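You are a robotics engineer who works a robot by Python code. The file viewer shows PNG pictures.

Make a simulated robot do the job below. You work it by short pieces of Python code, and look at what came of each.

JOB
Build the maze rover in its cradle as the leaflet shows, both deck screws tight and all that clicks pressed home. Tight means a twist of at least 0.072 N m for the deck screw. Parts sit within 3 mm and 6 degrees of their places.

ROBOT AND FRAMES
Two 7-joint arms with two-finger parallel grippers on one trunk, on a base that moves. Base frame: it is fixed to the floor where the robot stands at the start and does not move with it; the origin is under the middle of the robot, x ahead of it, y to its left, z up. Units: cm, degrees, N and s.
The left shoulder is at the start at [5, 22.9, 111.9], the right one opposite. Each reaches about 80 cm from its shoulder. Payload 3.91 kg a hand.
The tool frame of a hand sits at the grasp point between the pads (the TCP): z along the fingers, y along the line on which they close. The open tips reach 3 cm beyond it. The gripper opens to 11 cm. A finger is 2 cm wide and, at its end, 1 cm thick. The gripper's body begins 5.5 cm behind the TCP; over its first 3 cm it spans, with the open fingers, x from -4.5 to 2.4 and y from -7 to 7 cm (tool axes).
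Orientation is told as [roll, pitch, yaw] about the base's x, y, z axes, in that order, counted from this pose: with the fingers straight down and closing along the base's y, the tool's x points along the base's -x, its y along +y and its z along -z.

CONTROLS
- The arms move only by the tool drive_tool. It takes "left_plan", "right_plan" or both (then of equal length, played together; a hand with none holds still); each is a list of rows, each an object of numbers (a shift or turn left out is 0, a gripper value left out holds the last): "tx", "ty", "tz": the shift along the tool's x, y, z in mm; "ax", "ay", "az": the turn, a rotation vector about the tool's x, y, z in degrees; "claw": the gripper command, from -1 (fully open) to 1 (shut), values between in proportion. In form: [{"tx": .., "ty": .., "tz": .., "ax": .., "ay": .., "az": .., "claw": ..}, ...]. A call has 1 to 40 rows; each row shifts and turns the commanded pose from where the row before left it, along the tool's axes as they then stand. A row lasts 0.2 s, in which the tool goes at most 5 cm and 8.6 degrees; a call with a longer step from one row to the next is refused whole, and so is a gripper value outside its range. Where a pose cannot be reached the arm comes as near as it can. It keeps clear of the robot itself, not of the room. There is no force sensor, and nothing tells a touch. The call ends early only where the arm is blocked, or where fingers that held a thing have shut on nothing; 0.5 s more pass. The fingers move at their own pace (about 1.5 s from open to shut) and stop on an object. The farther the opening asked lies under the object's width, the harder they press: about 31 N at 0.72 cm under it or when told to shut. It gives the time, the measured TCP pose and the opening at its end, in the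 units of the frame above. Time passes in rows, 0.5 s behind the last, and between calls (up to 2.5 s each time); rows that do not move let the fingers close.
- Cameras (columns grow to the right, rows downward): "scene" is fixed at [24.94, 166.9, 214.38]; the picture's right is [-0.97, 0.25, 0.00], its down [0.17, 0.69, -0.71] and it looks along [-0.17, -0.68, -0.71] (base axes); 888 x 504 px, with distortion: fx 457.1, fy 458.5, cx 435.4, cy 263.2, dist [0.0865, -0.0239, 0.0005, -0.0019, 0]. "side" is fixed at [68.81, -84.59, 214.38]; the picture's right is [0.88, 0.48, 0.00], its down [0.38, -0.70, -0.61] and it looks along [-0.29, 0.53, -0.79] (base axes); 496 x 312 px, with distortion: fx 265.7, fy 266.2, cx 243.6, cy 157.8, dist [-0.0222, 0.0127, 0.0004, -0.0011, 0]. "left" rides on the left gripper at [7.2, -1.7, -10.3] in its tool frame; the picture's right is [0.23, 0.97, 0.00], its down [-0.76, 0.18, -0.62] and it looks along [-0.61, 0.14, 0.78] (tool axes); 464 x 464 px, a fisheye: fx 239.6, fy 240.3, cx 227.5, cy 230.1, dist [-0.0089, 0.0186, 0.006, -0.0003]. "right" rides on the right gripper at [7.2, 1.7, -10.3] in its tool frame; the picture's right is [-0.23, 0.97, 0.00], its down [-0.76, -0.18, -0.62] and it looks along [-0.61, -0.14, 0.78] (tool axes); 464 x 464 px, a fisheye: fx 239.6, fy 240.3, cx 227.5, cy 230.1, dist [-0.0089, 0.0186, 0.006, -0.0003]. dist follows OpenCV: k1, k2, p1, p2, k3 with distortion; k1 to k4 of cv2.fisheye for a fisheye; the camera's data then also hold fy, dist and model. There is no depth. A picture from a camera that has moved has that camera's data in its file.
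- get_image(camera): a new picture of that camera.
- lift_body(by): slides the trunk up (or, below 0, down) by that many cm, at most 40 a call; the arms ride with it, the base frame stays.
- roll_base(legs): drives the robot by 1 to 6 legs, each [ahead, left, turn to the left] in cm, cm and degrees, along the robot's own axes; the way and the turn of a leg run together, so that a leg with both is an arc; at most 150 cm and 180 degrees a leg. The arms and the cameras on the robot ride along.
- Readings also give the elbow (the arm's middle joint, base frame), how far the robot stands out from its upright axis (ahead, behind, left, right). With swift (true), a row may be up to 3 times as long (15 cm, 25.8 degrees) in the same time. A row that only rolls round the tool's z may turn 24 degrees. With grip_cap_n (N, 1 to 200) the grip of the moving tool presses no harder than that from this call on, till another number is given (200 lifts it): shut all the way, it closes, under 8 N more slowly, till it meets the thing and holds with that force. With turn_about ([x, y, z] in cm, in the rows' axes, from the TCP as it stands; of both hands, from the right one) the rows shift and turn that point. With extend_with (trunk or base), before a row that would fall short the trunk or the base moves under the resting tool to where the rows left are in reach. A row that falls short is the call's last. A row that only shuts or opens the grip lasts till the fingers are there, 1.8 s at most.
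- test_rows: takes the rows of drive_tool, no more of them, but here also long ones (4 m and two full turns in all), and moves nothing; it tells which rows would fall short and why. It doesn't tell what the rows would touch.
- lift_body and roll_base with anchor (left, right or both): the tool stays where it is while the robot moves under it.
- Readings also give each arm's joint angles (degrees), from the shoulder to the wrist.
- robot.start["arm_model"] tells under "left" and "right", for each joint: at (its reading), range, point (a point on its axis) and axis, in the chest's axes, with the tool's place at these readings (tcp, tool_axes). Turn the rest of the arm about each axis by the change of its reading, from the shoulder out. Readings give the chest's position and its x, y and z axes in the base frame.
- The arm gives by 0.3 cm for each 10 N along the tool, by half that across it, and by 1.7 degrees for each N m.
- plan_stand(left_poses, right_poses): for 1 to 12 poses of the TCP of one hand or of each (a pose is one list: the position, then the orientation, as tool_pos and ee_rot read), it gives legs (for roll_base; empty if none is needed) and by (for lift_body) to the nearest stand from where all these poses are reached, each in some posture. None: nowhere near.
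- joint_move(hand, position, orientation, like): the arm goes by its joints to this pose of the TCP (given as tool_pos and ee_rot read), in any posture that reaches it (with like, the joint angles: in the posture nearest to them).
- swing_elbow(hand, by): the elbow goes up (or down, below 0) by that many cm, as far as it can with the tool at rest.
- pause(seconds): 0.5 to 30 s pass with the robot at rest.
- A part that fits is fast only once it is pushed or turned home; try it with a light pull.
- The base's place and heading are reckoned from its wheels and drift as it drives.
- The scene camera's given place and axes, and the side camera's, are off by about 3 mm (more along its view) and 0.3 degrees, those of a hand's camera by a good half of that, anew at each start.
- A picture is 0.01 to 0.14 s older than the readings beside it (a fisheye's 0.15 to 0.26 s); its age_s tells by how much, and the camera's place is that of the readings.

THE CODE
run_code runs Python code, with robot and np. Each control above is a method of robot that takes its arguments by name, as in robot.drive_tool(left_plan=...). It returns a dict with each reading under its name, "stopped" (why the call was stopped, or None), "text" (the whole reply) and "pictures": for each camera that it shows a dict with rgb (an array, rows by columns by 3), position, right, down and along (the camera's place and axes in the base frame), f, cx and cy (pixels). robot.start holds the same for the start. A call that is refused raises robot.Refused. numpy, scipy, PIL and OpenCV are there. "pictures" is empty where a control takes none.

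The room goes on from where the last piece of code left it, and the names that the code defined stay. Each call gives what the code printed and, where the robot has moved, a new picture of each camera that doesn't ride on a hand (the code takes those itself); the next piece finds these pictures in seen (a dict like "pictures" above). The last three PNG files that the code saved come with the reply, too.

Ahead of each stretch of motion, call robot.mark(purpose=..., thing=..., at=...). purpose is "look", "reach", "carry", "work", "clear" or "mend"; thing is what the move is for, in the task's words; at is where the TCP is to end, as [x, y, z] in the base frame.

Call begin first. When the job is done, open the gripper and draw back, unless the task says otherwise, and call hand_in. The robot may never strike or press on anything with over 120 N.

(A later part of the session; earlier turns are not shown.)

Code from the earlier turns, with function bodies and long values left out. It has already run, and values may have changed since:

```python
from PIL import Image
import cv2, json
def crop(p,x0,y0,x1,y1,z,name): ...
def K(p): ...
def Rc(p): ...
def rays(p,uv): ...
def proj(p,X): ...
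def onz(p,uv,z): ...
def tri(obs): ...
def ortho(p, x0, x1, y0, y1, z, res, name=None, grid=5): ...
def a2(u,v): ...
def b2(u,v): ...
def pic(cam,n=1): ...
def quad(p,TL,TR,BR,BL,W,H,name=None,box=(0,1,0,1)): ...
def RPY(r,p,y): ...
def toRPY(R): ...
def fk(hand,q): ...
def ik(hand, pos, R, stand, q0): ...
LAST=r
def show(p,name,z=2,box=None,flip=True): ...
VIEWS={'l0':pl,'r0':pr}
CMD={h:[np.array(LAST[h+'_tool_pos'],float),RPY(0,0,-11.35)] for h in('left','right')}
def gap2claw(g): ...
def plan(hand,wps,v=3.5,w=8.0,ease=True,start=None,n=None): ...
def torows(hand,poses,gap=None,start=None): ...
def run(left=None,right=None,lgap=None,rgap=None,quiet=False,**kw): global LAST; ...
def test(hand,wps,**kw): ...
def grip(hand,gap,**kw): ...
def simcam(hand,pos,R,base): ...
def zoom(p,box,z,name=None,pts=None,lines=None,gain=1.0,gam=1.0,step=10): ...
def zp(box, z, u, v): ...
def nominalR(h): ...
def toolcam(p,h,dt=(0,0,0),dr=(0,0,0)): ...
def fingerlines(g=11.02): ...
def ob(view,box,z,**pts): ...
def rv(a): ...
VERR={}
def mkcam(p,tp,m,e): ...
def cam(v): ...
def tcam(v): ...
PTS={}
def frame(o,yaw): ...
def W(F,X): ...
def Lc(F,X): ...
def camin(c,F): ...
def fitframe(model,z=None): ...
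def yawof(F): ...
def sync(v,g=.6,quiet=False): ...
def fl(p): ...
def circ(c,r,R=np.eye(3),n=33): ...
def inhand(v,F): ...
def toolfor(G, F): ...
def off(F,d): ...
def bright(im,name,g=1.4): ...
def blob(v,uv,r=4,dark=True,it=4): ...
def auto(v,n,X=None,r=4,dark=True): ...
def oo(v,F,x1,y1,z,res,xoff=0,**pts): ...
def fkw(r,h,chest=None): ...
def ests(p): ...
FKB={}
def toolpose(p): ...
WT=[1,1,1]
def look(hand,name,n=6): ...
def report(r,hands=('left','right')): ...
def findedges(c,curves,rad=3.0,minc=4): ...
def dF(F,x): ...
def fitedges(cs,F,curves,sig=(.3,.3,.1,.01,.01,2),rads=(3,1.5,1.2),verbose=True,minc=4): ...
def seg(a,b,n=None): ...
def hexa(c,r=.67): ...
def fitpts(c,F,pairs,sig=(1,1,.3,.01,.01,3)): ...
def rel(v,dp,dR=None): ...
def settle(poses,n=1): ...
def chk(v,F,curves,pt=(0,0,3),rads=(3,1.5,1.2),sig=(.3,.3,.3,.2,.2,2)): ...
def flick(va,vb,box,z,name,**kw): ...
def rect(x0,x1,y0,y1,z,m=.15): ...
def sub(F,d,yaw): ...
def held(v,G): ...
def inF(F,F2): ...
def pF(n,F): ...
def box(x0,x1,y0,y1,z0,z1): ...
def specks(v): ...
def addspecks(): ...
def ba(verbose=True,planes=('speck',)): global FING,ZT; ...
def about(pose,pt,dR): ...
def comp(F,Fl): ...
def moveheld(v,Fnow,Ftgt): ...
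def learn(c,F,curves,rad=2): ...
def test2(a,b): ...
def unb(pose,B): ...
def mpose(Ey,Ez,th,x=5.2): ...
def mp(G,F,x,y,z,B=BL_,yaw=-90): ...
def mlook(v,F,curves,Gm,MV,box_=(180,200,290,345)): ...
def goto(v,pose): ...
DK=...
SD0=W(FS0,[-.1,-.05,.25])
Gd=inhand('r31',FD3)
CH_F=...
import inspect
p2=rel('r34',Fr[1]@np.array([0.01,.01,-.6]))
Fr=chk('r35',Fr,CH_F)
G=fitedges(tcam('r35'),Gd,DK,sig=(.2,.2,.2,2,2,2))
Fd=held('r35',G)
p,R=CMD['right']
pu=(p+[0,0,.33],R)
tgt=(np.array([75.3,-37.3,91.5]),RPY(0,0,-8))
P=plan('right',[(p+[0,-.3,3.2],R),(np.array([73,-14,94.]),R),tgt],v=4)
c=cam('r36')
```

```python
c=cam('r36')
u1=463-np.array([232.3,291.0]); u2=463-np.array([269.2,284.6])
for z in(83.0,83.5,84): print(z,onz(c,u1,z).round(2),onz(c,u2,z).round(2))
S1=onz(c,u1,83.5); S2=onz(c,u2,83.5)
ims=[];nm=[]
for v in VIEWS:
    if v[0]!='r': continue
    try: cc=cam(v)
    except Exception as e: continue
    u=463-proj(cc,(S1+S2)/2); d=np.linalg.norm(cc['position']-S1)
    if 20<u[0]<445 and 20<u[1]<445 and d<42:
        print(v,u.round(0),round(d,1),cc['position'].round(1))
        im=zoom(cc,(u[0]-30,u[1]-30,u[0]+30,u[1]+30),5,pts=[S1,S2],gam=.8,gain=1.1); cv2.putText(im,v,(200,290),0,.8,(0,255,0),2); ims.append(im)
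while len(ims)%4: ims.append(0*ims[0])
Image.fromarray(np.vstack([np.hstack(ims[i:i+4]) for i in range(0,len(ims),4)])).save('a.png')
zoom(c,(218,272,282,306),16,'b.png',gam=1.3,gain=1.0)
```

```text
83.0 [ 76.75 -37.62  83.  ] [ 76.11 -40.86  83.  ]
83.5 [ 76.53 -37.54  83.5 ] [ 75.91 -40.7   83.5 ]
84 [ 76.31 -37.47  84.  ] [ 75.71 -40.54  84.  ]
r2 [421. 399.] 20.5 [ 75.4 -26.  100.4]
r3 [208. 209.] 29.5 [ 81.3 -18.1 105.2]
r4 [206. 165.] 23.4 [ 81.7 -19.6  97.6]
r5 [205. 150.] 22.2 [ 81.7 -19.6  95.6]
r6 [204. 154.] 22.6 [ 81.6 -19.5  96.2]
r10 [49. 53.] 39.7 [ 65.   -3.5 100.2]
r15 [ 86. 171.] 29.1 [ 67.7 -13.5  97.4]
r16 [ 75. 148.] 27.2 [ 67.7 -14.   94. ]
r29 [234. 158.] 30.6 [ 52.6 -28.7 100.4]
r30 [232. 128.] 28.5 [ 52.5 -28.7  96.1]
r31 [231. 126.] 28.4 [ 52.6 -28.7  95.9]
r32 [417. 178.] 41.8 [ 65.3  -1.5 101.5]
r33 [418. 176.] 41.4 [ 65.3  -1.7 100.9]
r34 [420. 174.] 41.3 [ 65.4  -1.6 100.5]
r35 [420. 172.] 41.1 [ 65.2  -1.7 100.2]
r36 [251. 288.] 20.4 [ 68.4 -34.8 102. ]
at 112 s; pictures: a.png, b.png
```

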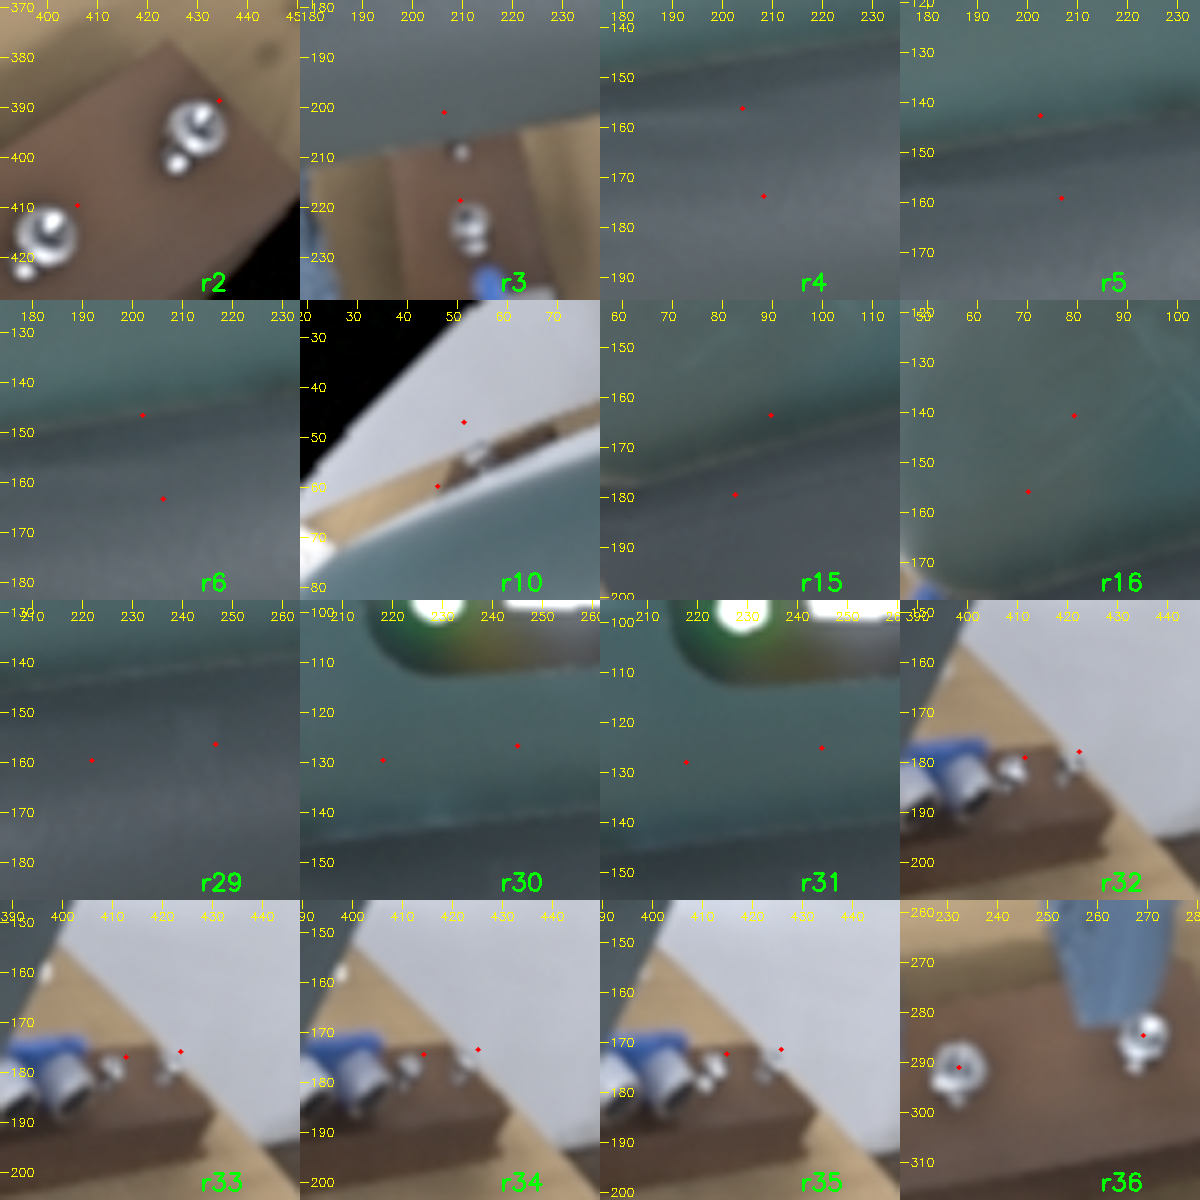

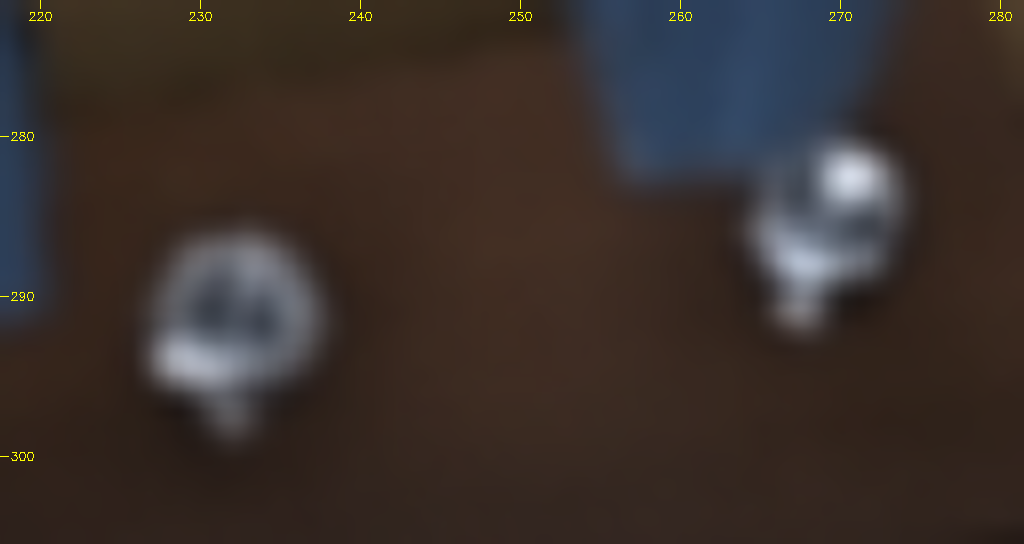

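```python
for v,a,b in(('r32',(409.2,181.6),(421.4,180.0)),('r35',(412.8,174.8),(425.2,173.0)),('r2',(399.7,415.8),(430,394.3))):
    print(v,tri([(cam(v),463-np.array(a)),(c,u1)]),tri([(cam(v),463-np.array(b)),(c,u2)]))
print({k:np.round(v,2) for k,v in VERR.items() if k[0]=='r'})
zoom(cam('r35'),(380,160,440,205),16,'a.png',gam=.9,gain=1.1)
zoom(cam('r36'),(0,150,464,464),2.2,'b.png',gam=.8,gain=1.1)
print(PTS.keys())
```

```text
r32 (array([ 76.76054836, -37.64427607,  82.8206424 ]), [array([0.2, 0.3]), array([-0.3, -0.7])]) (array([ 76.00001794, -40.84963561,  83.02601985]), [array([0.3, 0.5]), array([-0.5, -1. ])])
r35 (array([ 76.72937343, -37.63488257,  82.89147637]), [array([0.2, 0.4]), array([-0.3, -0.7])]) (array([ 75.95888957, -40.80237138,  83.17997439]), [array([0.3, 0.4]), array([-0.4, -0.8])])
r2 (array([ 76.76153223, -37.55674176,  82.56958767]), [array([0.1, 2.6]), array([ 0.6, -2.2])]) (array([ 76.06259353, -40.82588311,  82.70417709]), [array([0.2, 2.3]), array([ 0.5, -2.1])])
{'r0': array([-0.11,  0.07,  0.09,  0.04,  0.01,  0.06]), 'r2': array([ 0.18,  0.02,  0.43, -0.1 , -0.12,  0.04]), 'r3': array([ 0.04, -0.05,  0.05,  0.07,  0.01,  0.7 ]), 'r4': array([-0.04, -0.04,  0.05,  0.02,  0.02,  0.04]), 'r5': array([ 0.02,  0.03, -0.01, -0.  , -0.  , -0.02]), 'r10': array([ 0.09, -0.08, -0.13, -0.07, -0.02, -0.03]), 'r11': array([-0.01, -0.03,  0.02,  0.01,  0.01, -0.01]), 'r12': array([-0.01,  0.03,  0.03,  0.01, -0.  ,  0.01]), 'r15': array([ 0.03,  0.04, -0.05, -0.01, -0.02, -0.02]), 'r16': array([ 0.02, -0.02,  0.  ,  0.01,  0.01, -0.  ]), 'r17': array([-0.  ,  0.02, -0.  , -0.01, -0.01, -0.02]), 'r18': array([-0.04,  0.01,  0.04,  0.02,  0.01, -0.01]), 'r6': array([-0.05,  0.03, -0.01,  0.01,  0.01,  0.  ]), 'r9': array([-0.01, -0.05,  0.03,  0.  ,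  0.01,  0.01])}
dict_keys(['c_sL', 'c_sR', 'c_hole', 'c_pL', 'c_pR', 'c_I', 'k_FL', 'k_NL', 'k_NR', 'k_nL', 'k_nR', 'k_cFL', 'k_cFR', 'rk2', 'w1', 'w2', 'star', 'sd_tip', 'mA1', 'mA2', 'mA3', 'mA4', 'k_FR', 'rk1', 'castor', 'k_x1', 'k_x4', 'k_sR', 'scr1', 'scr1b', 'scr2b', 'sen_R', 'sen_L', 'd_pL', 'd_sL', 'd_sR', 'b1', 'b2', 'b3', 'b4', 'd_sock', 'rkA', 'rkB', 'rkC', 'mAe1', 'mAe2', 'speck1', 'speck2', 'speck3', 'speck4', 'speck5', 'speck6', 'speck7', 'speck8', 'speck9', 'speck10', 'speck11', 'speck12', 'speck13', 'speck14', 'speck15', 'speck16', 'speck17', 'speck18', 'speck19', 'speck20', 'speck21'])
at 112 s; pictures: a.png, b.png
```

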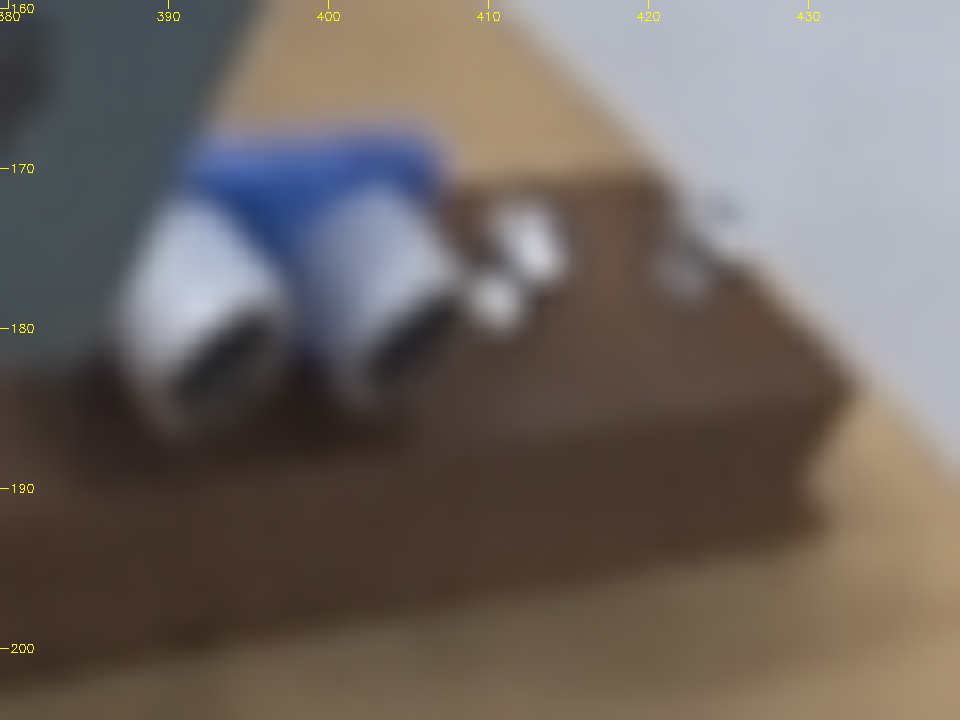

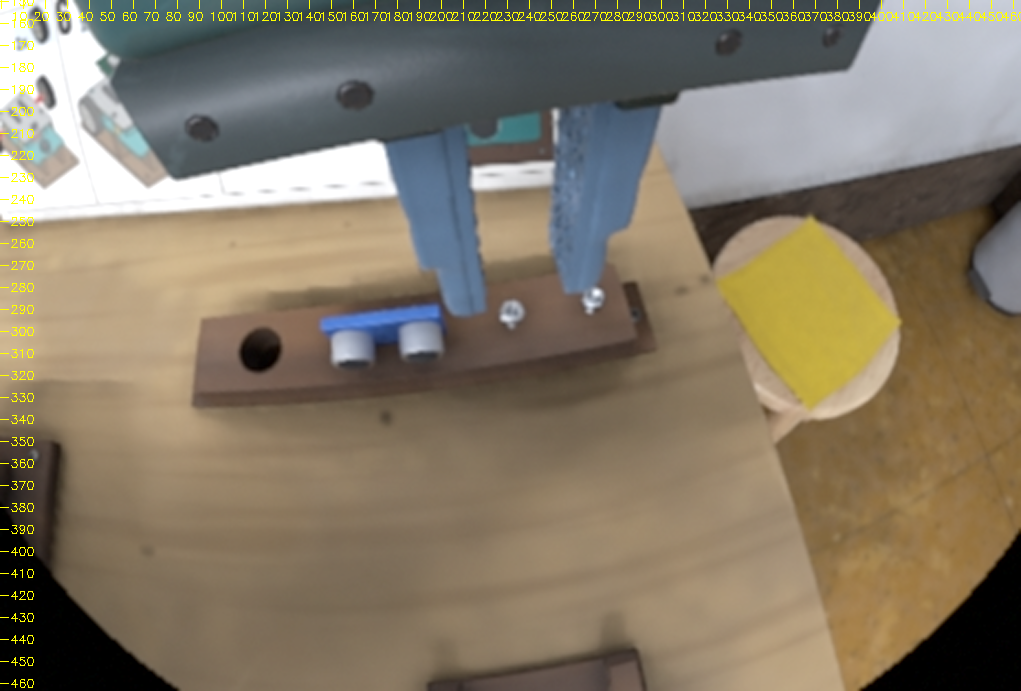

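```python
tgt=goto('r36',(np.array([76.05,-40.8,87.2]),RPY(0,0,-8)))
robot.mark(purpose='reach',thing='deck screw',at=[76.05,-40.8,85.4])
run(right=settle(plan('right',[tgt],v=2.5),1))
look('right','r37'); c=cam('r37')
zoom(c,(160,240,300,330),8,'a.png',pts=[onz(cam('r36'),u,z) for u in(u1,u2) for z in(82.5,83,83.5)],gam=1,gain=1.1)
```

```text
t 113.1 stopped: None trunk [-33.9, 16.4]
  right pos [75.41, -38.87, 89.54] rot [-0.3, -0.4, -8.0] gap 2.14 | meas-cmd [-0.58  1.83  2.27] q [89.5, 70.3, -95.7, 80.9, -89.6, 83.6, -172.6]
['right hand out of reach, approached as far as the arm can: row 2 (row 2: joint 7 at its end (1 is at the shoulder); short by 0.8 cm and 0.0 degrees)']
r37 tool [ 75.54 -38.93  89.46] est-cmd [-0.45  1.76  2.19] [-0.08 -0.31 -0.1 ]
at 113 s; pictures: scene, side, a.png
```

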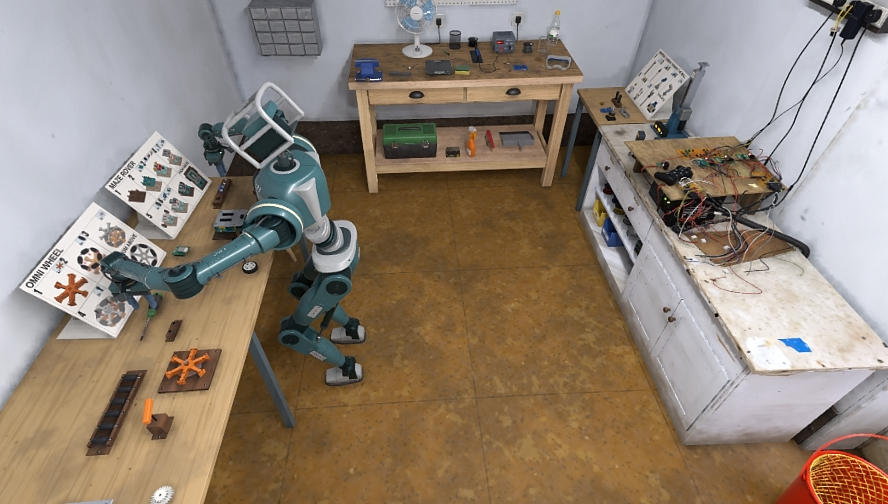

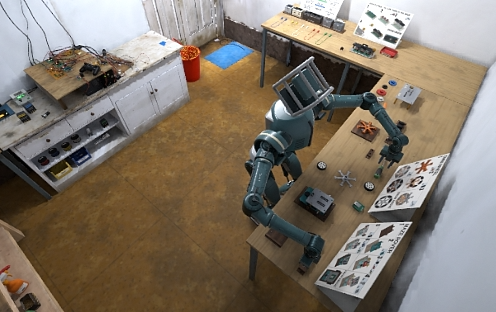

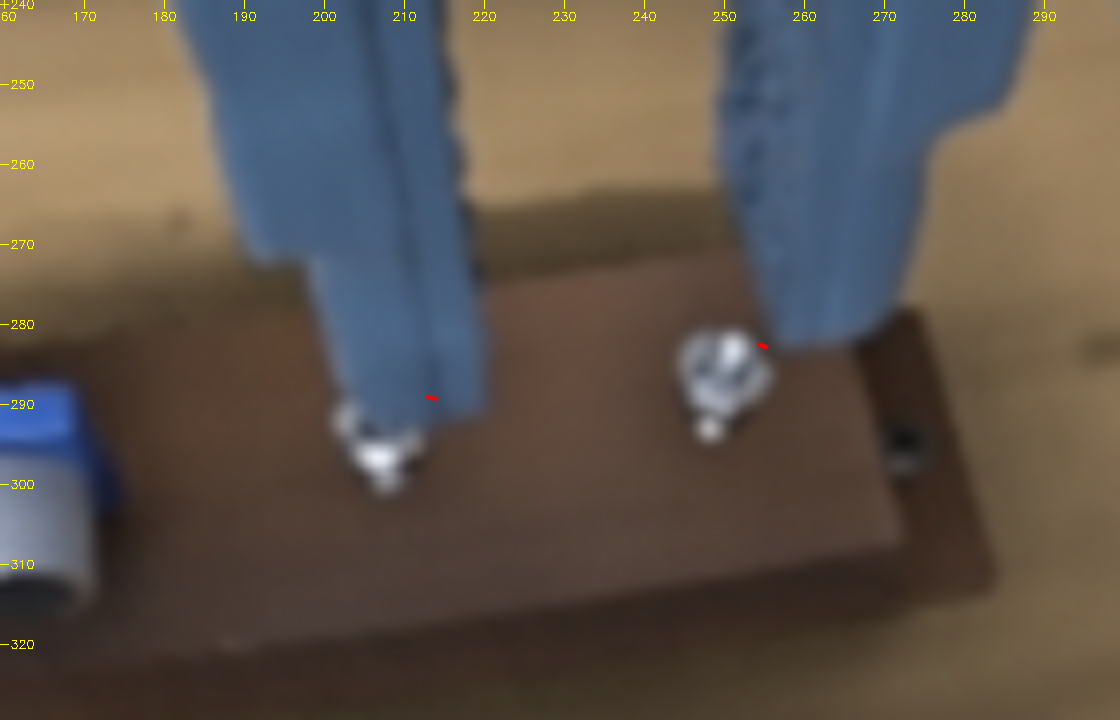

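```python
print(LAST['text'])
look('right','r37b'); c=cam('r37b')
zoom(c,(160,240,300,330),8,'a.png',pts=[onz(cam('r36'),u,z) for u in(u1,u2) for z in(82.5,83,83.5)],gam=1,gain=1.1)
```

```text
t: 113.1
left_tool_pos: [97.37, 37.52, 87.65]
left_ee_rot: [0.2, 0.1, -99.3]
left_finger_gap: 4.5
left_joint angles: [88.0, 48.4, -96.6, 79.3, 90.0, -81.8, -57.1]
left_elbow: [73.94, 55.92, 111.19]
right_tool_pos: [75.41, -38.87, 89.54]
right_ee_rot: [-0.3, -0.4, -8.0]
right_finger_gap: 2.14
right_joint angles: [89.5, 70.3, -95.7, 80.9, -89.6, 83.6, -172.6]
right_elbow: [45.55, -36.37, 111.83]
right hand out of reach, approached as far as the arm can: row 2 (row 2: joint 7 at its end (1 is at the shoulder); short by 0.8 cm and 0.0 degrees)
right joints allow a turn about the tool's z of: [340.0, 0.0]
trunk travel left (down, up): [-33.9, 16.4]
robot x, y, heading: [38.88, 17.42, -11.4]
stands out: [59.3, 29.5, 51.1, 57.0]
chest position: [38.82, 17.43, 112.01]
chest axes: [[0.9804, -0.1969, 0.0003], [0.1969, 0.9804, 0.0], [-0.0003, 0.0001, 1.0]]
r37b tool [ 75.54 -38.93  89.46] est-cmd [-0.45  1.76  2.19] [-0.08 -0.31 -0.1 ]
at 113 s; pictures: a.png
```

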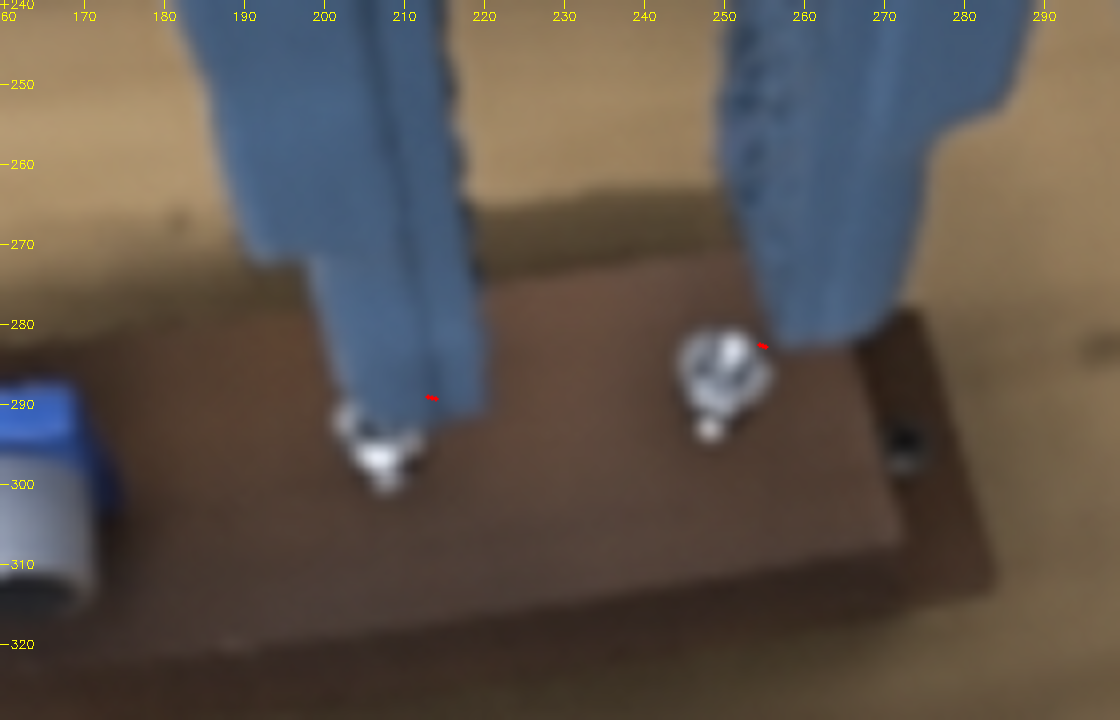

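```python
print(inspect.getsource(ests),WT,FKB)
for v in('r36','r37','r37b'):
    print(v,VIEWS[v].get('age_s'))
    for e in ests(VIEWS[v]): print('  ',e[0].round(2),toRPY(e[1]).round(2))
r=robot.get_image(camera='right'); print(r['text'])
```

```text
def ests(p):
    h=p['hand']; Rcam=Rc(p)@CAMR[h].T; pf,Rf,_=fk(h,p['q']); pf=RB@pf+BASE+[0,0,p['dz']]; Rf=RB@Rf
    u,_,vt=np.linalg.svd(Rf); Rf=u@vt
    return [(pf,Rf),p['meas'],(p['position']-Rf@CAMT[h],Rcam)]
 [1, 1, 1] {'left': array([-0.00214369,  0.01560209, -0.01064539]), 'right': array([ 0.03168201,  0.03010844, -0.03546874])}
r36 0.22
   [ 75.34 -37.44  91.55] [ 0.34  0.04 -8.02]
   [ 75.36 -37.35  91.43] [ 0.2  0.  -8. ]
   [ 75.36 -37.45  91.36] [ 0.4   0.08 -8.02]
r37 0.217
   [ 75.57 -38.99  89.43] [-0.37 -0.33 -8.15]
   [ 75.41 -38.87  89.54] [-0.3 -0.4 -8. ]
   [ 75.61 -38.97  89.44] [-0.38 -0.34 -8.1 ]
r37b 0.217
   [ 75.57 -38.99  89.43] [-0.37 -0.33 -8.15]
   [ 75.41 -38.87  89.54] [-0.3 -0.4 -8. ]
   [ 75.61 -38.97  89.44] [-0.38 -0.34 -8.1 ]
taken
at 113 s; pictures: none, as the robot has not moved
```

```python
CMD['right']=[np.array([75.5,-38.93,89.5]),RPY(-.3,-.2,-8.05)]
tgt=(np.array([76.0,-40.8,87.3]),RPY(0,0,-23))
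P=settle(plan('right',[tgt],v=2.5),1); test('right',P+[(tgt[0]-[0,0,2.2],tgt[1])])
robot.mark(purpose='reach',thing='deck screw',at=[76.05,-40.8,85.4])
run(right=P)
look('right','r38'); c=cam('r38')
zoom(c,(160,240,300,330),8,'a.png',pts=[onz(cam('r36'),u,z) for u in(u1,u2) for z in(82.5,83,83.5)],gam=1,gain=1.1)
```

```text
every row is in reach
t 114.2 stopped: None trunk [-33.9, 16.4]
  right pos [76.04, -40.64, 87.14] rot [-0.3, 0.3, -23.4] gap 2.14 | meas-cmd [ 0.04  0.16 -0.16] q [86.7, 68.1, -96.0, 74.6, -88.9, 81.2, -161.6]
r38 tool [ 76.07 -40.69  87.23] est-cmd [ 0.07  0.11 -0.07] [-0.14  0.36 -0.29]
at 114 s; pictures: scene, side, a.png
```

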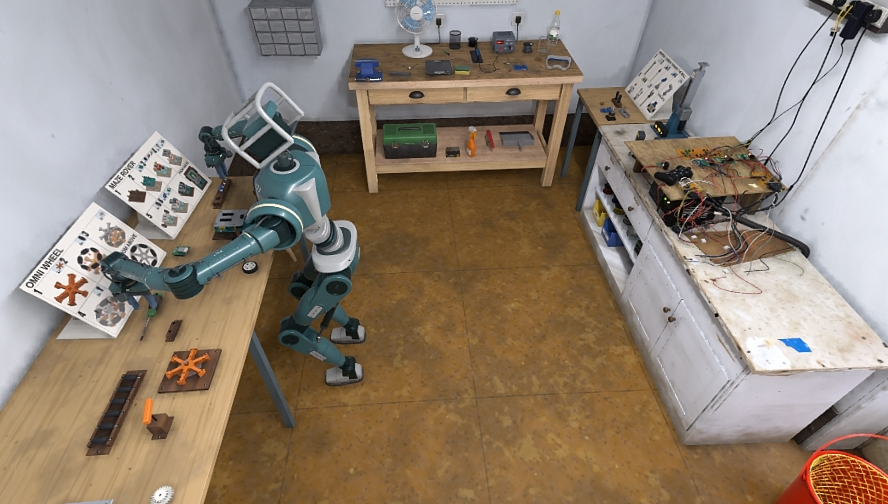

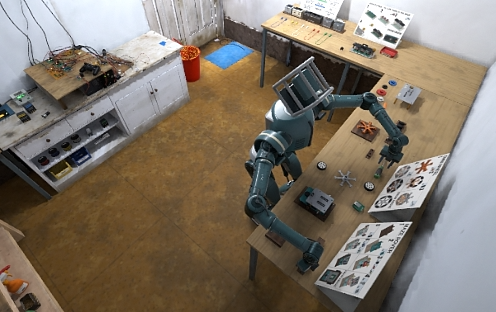

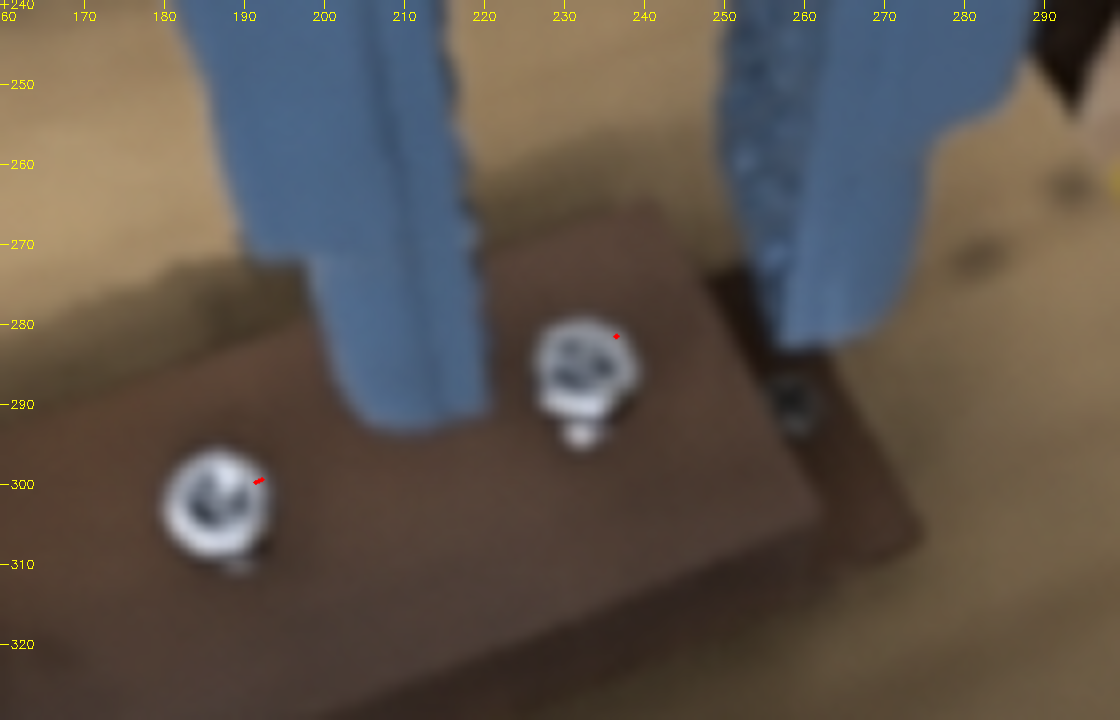

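```python
v1=463-np.array([186.6,302.4]); v2=463-np.array([232.6,285.5])
for z in(82,82.5,83,83.5,84):
    a,b=onz(cam('r36'),u1,z),onz(cam('r36'),u2,z); e,f=onz(c,v1,z),onz(c,v2,z)
    g=onz(cam('r37'),463-np.array([250,285.8]),z)
    a2,b2=onz(cam('r2'),463-np.array((399.7,415.8)),z),onz(cam('r2'),463-np.array((430,394.3)),z)
    print(z,np.linalg.norm(a-b).round(3),np.linalg.norm(e-f).round(3),np.linalg.norm(a2-b2).round(3),b.round(2),g.round(2),f.round(2))
for v,a,b in(('r32',(409.2,181.6),(421.4,180.0)),('r35',(412.8,174.8),(424.4,173.4)),('r2',(399.7,415.8),(430,394.3))):
    print(v,tri([(cam(v),463-np.array(a)),(c,v1)]),tri([(cam(v),463-np.array(b)),(c,v2)]))
# table specks
for v,s in(('r36',[(309.2,281.5),(320.3,276.5),(175,339)]),('r38',[(280.5,271.7),(293.3,263)])):
    print(v,[onz(cam(v),463-np.array(x),80).round(2) for x in s])
zoom(c,(80,200,340,400),4,'a.png',gam=.7,gain=1.3)
zoom(cam('r35'),(340,140,464,260),8,'b.png',gam=.7,gain=1.3,pts=[onz(cam('r36'),463-np.array(x),80) for x in [(309.2,281.5),(320.3,276.5),(175,339)]])
```

```text
82 3.481 3.559 3.547 [ 76.52 -41.18  82.  ] [ 76.45 -40.64  82.  ] [ 76.43 -40.75  82.  ]
82.5 3.394 3.447 3.451 [ 76.32 -41.02  82.5 ] [ 76.23 -40.52  82.5 ] [ 76.23 -40.6   82.5 ]
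83 3.307 3.334 3.355 [ 76.11 -40.86  83.  ] [ 76.01 -40.39  83.  ] [ 76.03 -40.46  83.  ]
83.5 3.22 3.222 3.258 [ 75.91 -40.7   83.5 ] [ 75.79 -40.27  83.5 ] [ 75.83 -40.32  83.5 ]
84 3.133 3.11 3.162 [ 75.71 -40.54  84.  ] [ 75.57 -40.15  84.  ] [ 75.63 -40.18  84.  ]
r32 (array([ 76.65238781, -37.21295302,  83.05623312]), [array([0.3, 0.5]), array([-0.9, -1.2])]) (array([ 75.85685411, -40.39291341,  83.23395269]), [array([0.2, 0.4]), array([-0.7, -0.9])])
r35 (array([ 76.62527225, -37.21129336,  83.10948149]), [array([0.3, 0.5]), array([-0.9, -1.2])]) (array([ 75.90707442, -40.40661833,  83.18984681]), [array([0.2, 0.2]), array([-0.4, -0.5])])
r2 (array([ 76.65790188, -37.1533782 ,  83.06700785]), [array([0.1, 1.3]), array([-0. , -1.5])]) (array([ 75.95664089, -40.40936318,  83.05676334]), [array([0.1, 0.7]), array([-0. , -0.8])])
r36 [array([ 75.95, -45.91,  80.  ]), array([ 75.96, -47.38,  80.  ]), array([ 75.19, -31.23,  80.  ])]
r38 [array([ 75.8 , -45.38,  80.  ]), array([ 75.74, -46.9 ,  80.  ])]
at 114 s; pictures: a.png, b.png
```

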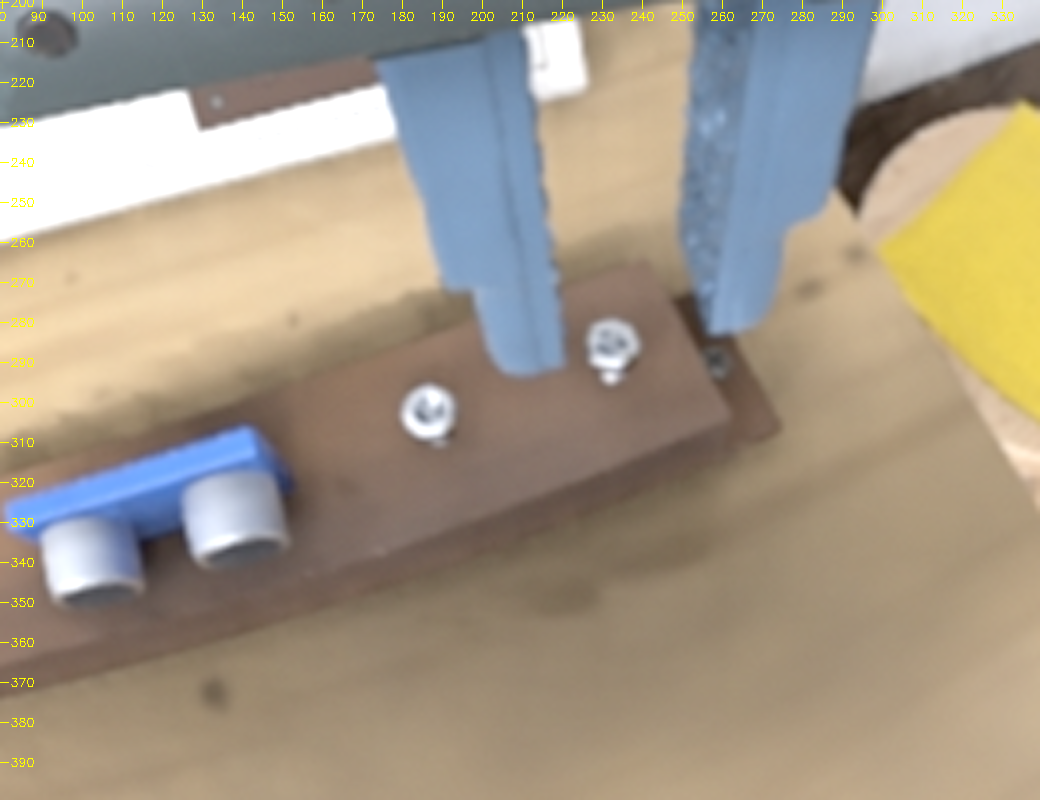

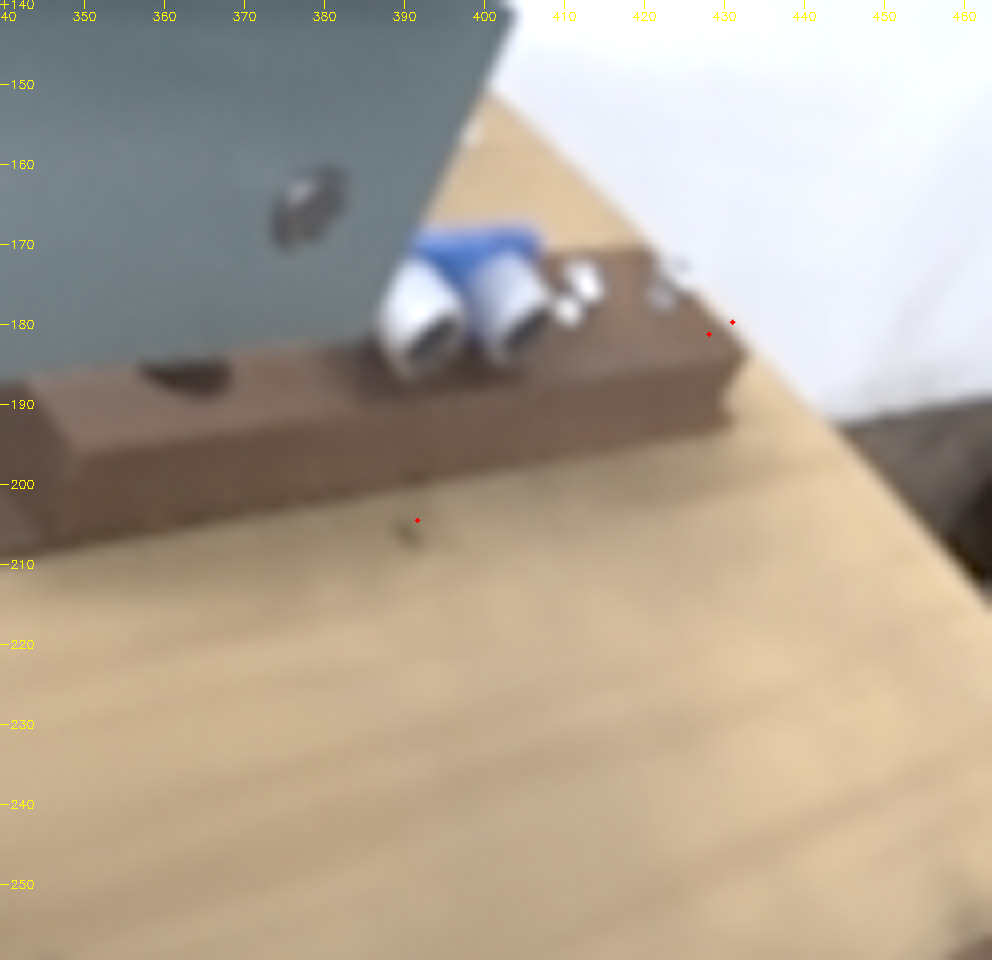

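```python
S2=onz(c,v2,83.1); S1=onz(c,v1,83.1); print(S1,S2)
tgt=(S2+[0,0,2.5]-np.array([.06,.04,-.07]),rv([0,-.05,.1])@RPY(0,0,-23))
robot.mark(purpose='reach',thing='deck screw',at=fl(tgt[0]))
run(right=settle(plan('right',[tgt],v=1),1))
look('right','r39'); c=cam('r39')
pos,R=c['tool']
zoom(c,(160,240,300,330),8,'a.png',pts=[S1,S2],lines={1:[[pos+R@[0,0,2.5],pos+R@[0,0,4.5]]]},gam=1,gain=1.1)
```

```text
[ 76.73676628 -37.20522524  83.1       ] [ 75.98970604 -40.43186022  83.1       ]
t 115.3 stopped: None trunk [-33.9, 16.4]
  right pos [76.06, -40.48, 85.55] rot [-0.3, 0.2, -23.2] gap 2.14 | meas-cmd [ 0.13 -0.01 -0.12] q [84.8, 67.8, -96.4, 74.8, -89.2, 79.0, -161.3]
['t: 115.3', 'left_tool_pos: [97.38, 37.51, 87.61]', 'left_ee_rot: [0.2, 0.1, -99.3]', 'left_finger_gap: 4.5', 'left_joint angles: [88.0, 48.4, -96.5, 79.3, 90.0, -81.8, -57.0]', 'left_elbow: [74.28, 55.6, 110.78]', 'right_tool_pos: [76.06, -40.48, 85.55]', 'right_ee_rot: [-0.3, 0.2, -23.2]', 'right_finger_gap: 2.14', 'right_joint angles: [84.8, 67.8, -96.4, 74.8, -89.2, 79.0, -161.3]', 'right_elbow: [47.01, -36.25, 110.69]', 'trunk travel left (down, up): [-33.9, 16.4]', 'robot x, y, heading: [38.89, 17.42, -11.4]', 'stands out: [59.3, 29.5, 51.1, 56.6]', 'chest position: [38.85, 17.42, 111.98]', 'chest axes: [[0.9804, -0.1969, 0.0], [0.1969, 0.9804, 0.0], [0.0, 0.0, 1.0]]']
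r39 tool [ 76.04 -40.36  85.54] est-cmd [ 0.11  0.11 -0.13] [-0.26  0.34 -0.17]
at 115 s; pictures: scene, side, a.png
```

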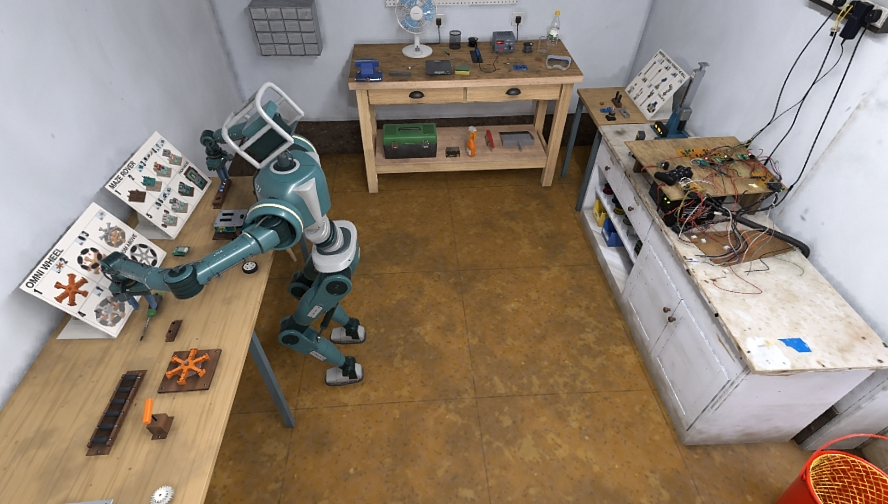

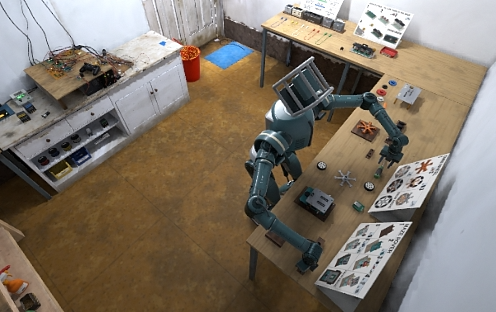

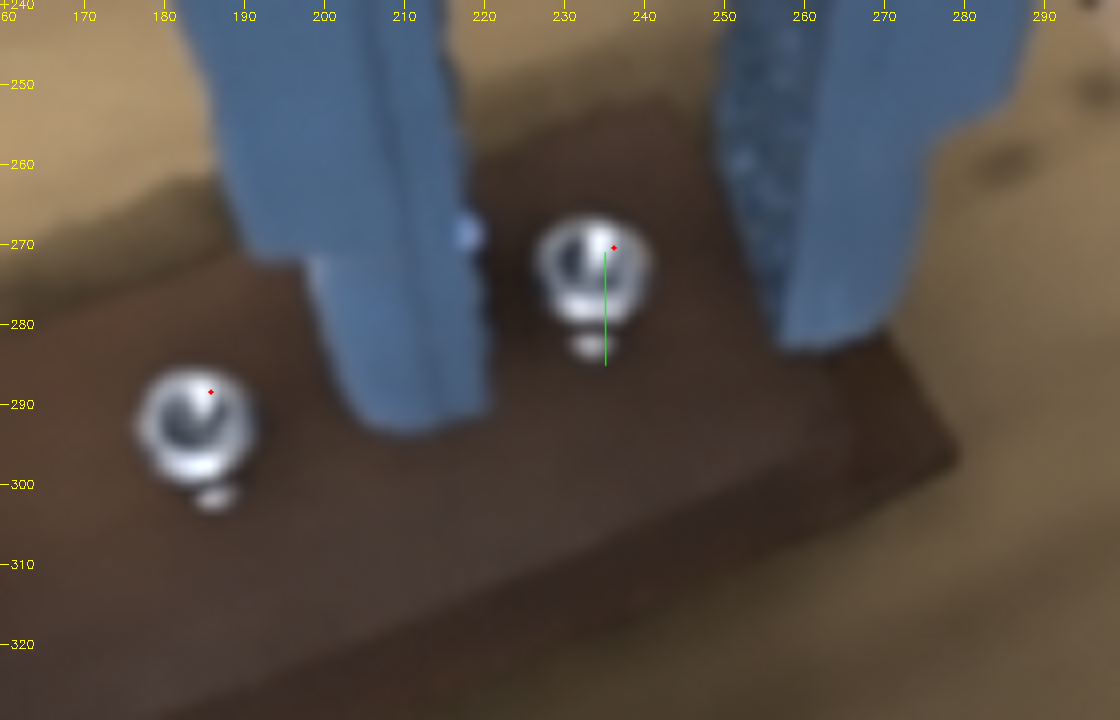

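```python
p=pic('right',24); 
def sharp(p,s=1.1,it=15):
    im=p['rgb'].astype(np.float32)/255; im=im**2.2+1e-4; e=im.copy()
    for _ in range(it): e=e*cv2.GaussianBlur(im/cv2.GaussianBlur(e,(0,0),s),(0,0),s)
    q=dict(p); q['rgb']=(np.clip(e,0,1)**(1/2.2)*255).astype(np.uint8); return q
q=sharp(p)
rows=[np.hstack([zoom(x,(u-13,v-13,u+13,v+15),11,step=100) for x,(u,v) in((a,(233,274)),(a,(184,293)),(b,(232,286)),(b,(186,303)))]) for a,b in((p,VIEWS['r38']),(q,sharp(VIEWS['r38'])))]
Image.fromarray(np.vstack(rows)).save('a.png')
cl=cam('l33'); u=463-proj(cl,SD0); print(u)
zoom(cl,(0,0,464,464),2.2,'b.png',gam=.8,gain=1.2)
import os; print(sorted(os.listdir('.')))
```

```text
[198.46091569 443.85032015]
['.link', '.mark', '.new', '.shown', 'a.png', 'b.png', 'c.png', 'now.json', 'pics', 'printed.txt']
at 115 s; pictures: a.png, b.png
```

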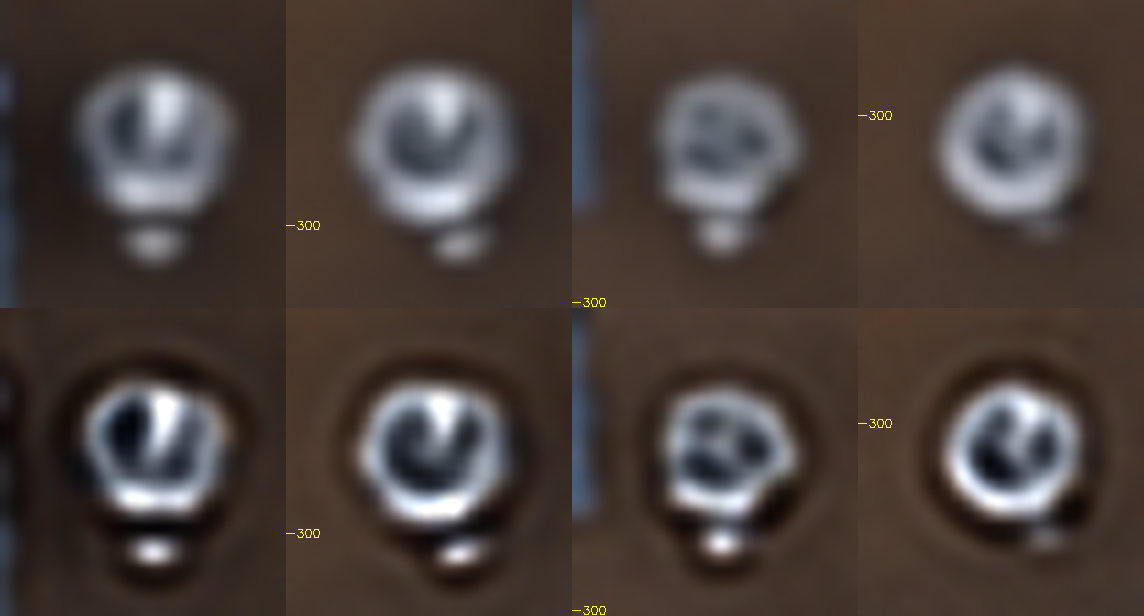

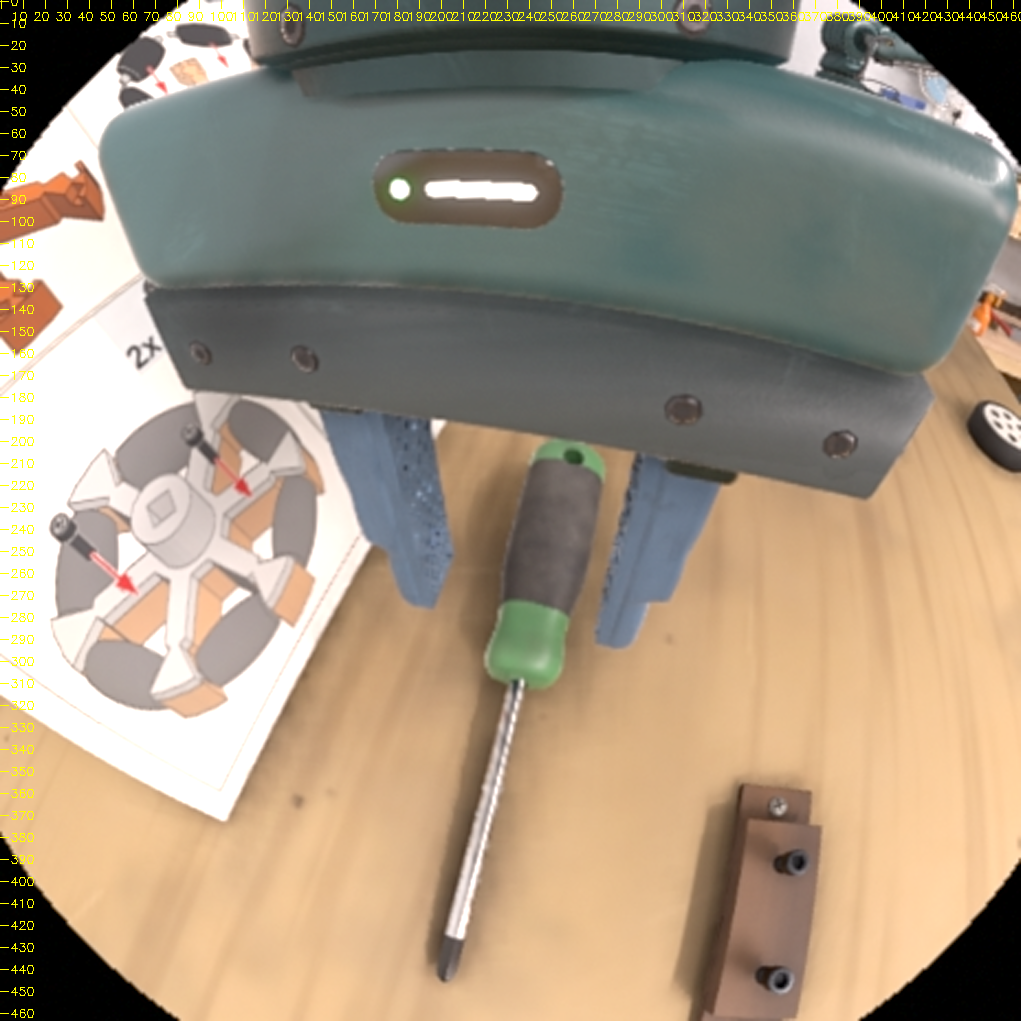

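```python
pos,R=c['tool']; S2n=onz(c,463-np.array([233.6,273.2]),83.1); d=S2n-pos; print(d)
p1=rel('r39',np.r_[d[:2]*.7,0])
robot.mark(purpose='reach',thing='deck screw',at=fl(p1[0]))
run(right=[p1,p1],rgap={1:0},grip_cap_n=25)
look('right','r40')
robot.mark(purpose='carry',thing='deck screw',at=fl(W(Fr,[0,-4.6,7.3])))
if .6<LAST['right_finger_gap']<1.0:
    run(right=settle(plan('right',[(p1[0]+[0,0,2.4],p1[1])],v=1.0),1))
look('right','r41')
flick('r40','r41',(205,250,265,310),9,'a.png')
```

```text
[-0.10758923  0.17865367 -2.43895302]
t 116.4 stopped: None trunk [-33.9, 16.4]
  right pos [75.82, -40.3, 85.64] rot [0.2, -0.2, -23.0] gap 0.78 | meas-cmd [-0.03  0.05 -0.03] q [84.7, 68.5, -96.2, 75.8, -89.1, 78.5, -161.0]
['t: 116.4', 'left_tool_pos: [97.38, 37.52, 87.61]', 'left_ee_rot: [0.2, 0.1, -99.3]', 'left_finger_gap: 4.5', 'left_joint angles: [88.0, 48.4, -96.5, 79.3, 90.0, -81.8, -57.0]', 'left_elbow: [74.28, 55.6, 110.78]', 'right_tool_pos: [75.82, -40.3, 85.64]', 'right_ee_rot: [0.2, -0.2, -23.0]', 'right_finger_gap: 0.78', 'right_joint angles: [84.7, 68.5, -96.2, 75.8, -89.1, 78.5, -161.0]', 'right_elbow: [46.43, -36.13, 110.52]', 'trunk travel left (down, up): [-33.9, 16.4]', 'robot x, y, heading: [38.88, 17.42, -11.4]', 'stands out: [59.3, 29.5, 51.1, 56.7]', 'chest position: [38.85, 17.43, 111.98]', 'chest axes: [[0.9804, -0.1969, 0.0], [0.1969, 0.9804, 0.0], [0.0, 0.0, 1.0]]']
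r40 tool [ 75.84 -40.25  85.65] est-cmd [-0.01  0.09 -0.02] [ 0.06 -0.19 -0.15]
t 117.7 stopped: None trunk [-33.9, 16.4]
  right pos [75.9, -40.19, 88.04] rot [0.2, -0.2, -23.1] gap 0.78 | meas-cmd [ 0.05  0.16 -0.03] q [87.0, 69.1, -94.9, 76.6, -89.2, 82.1, -160.7]
['t: 117.7', 'left_tool_pos: [97.37, 37.52, 87.61]', 'left_ee_rot: [0.2, 0.1, -99.3]', 'left_finger_gap: 4.5', 'left_joint angles: [88.0, 48.4, -96.5, 79.3, 90.0, -81.8, -57.0]', 'left_elbow: [74.28, 55.6, 110.78]', 'right_tool_pos: [75.9, -40.19, 88.04]', 'right_ee_rot: [0.2, -0.2, -23.1]', 'right_finger_gap: 0.78', 'right_joint angles: [87.0, 69.1, -94.9, 76.6, -89.2, 82.1, -160.7]', 'right_elbow: [46.17, -35.99, 111.14]', 'trunk travel left (down, up): [-33.9, 16.4]', 'robot x, y, heading: [38.88, 17.42, -11.4]', 'stands out: [59.3, 29.5, 51.1, 56.8]', 'chest position: [38.85, 17.42, 111.98]', 'chest axes: [[0.9804, -0.1969, 0.0], [0.1969, 0.9804, 0.0], [0.0, 0.0, 1.0]]']
r41 tool [ 75.91 -40.21  88.  ] est-cmd [ 0.06  0.14 -0.07] [ 0.05 -0.19 -0.19]
at 118 s; pictures: scene, side, a.png
```

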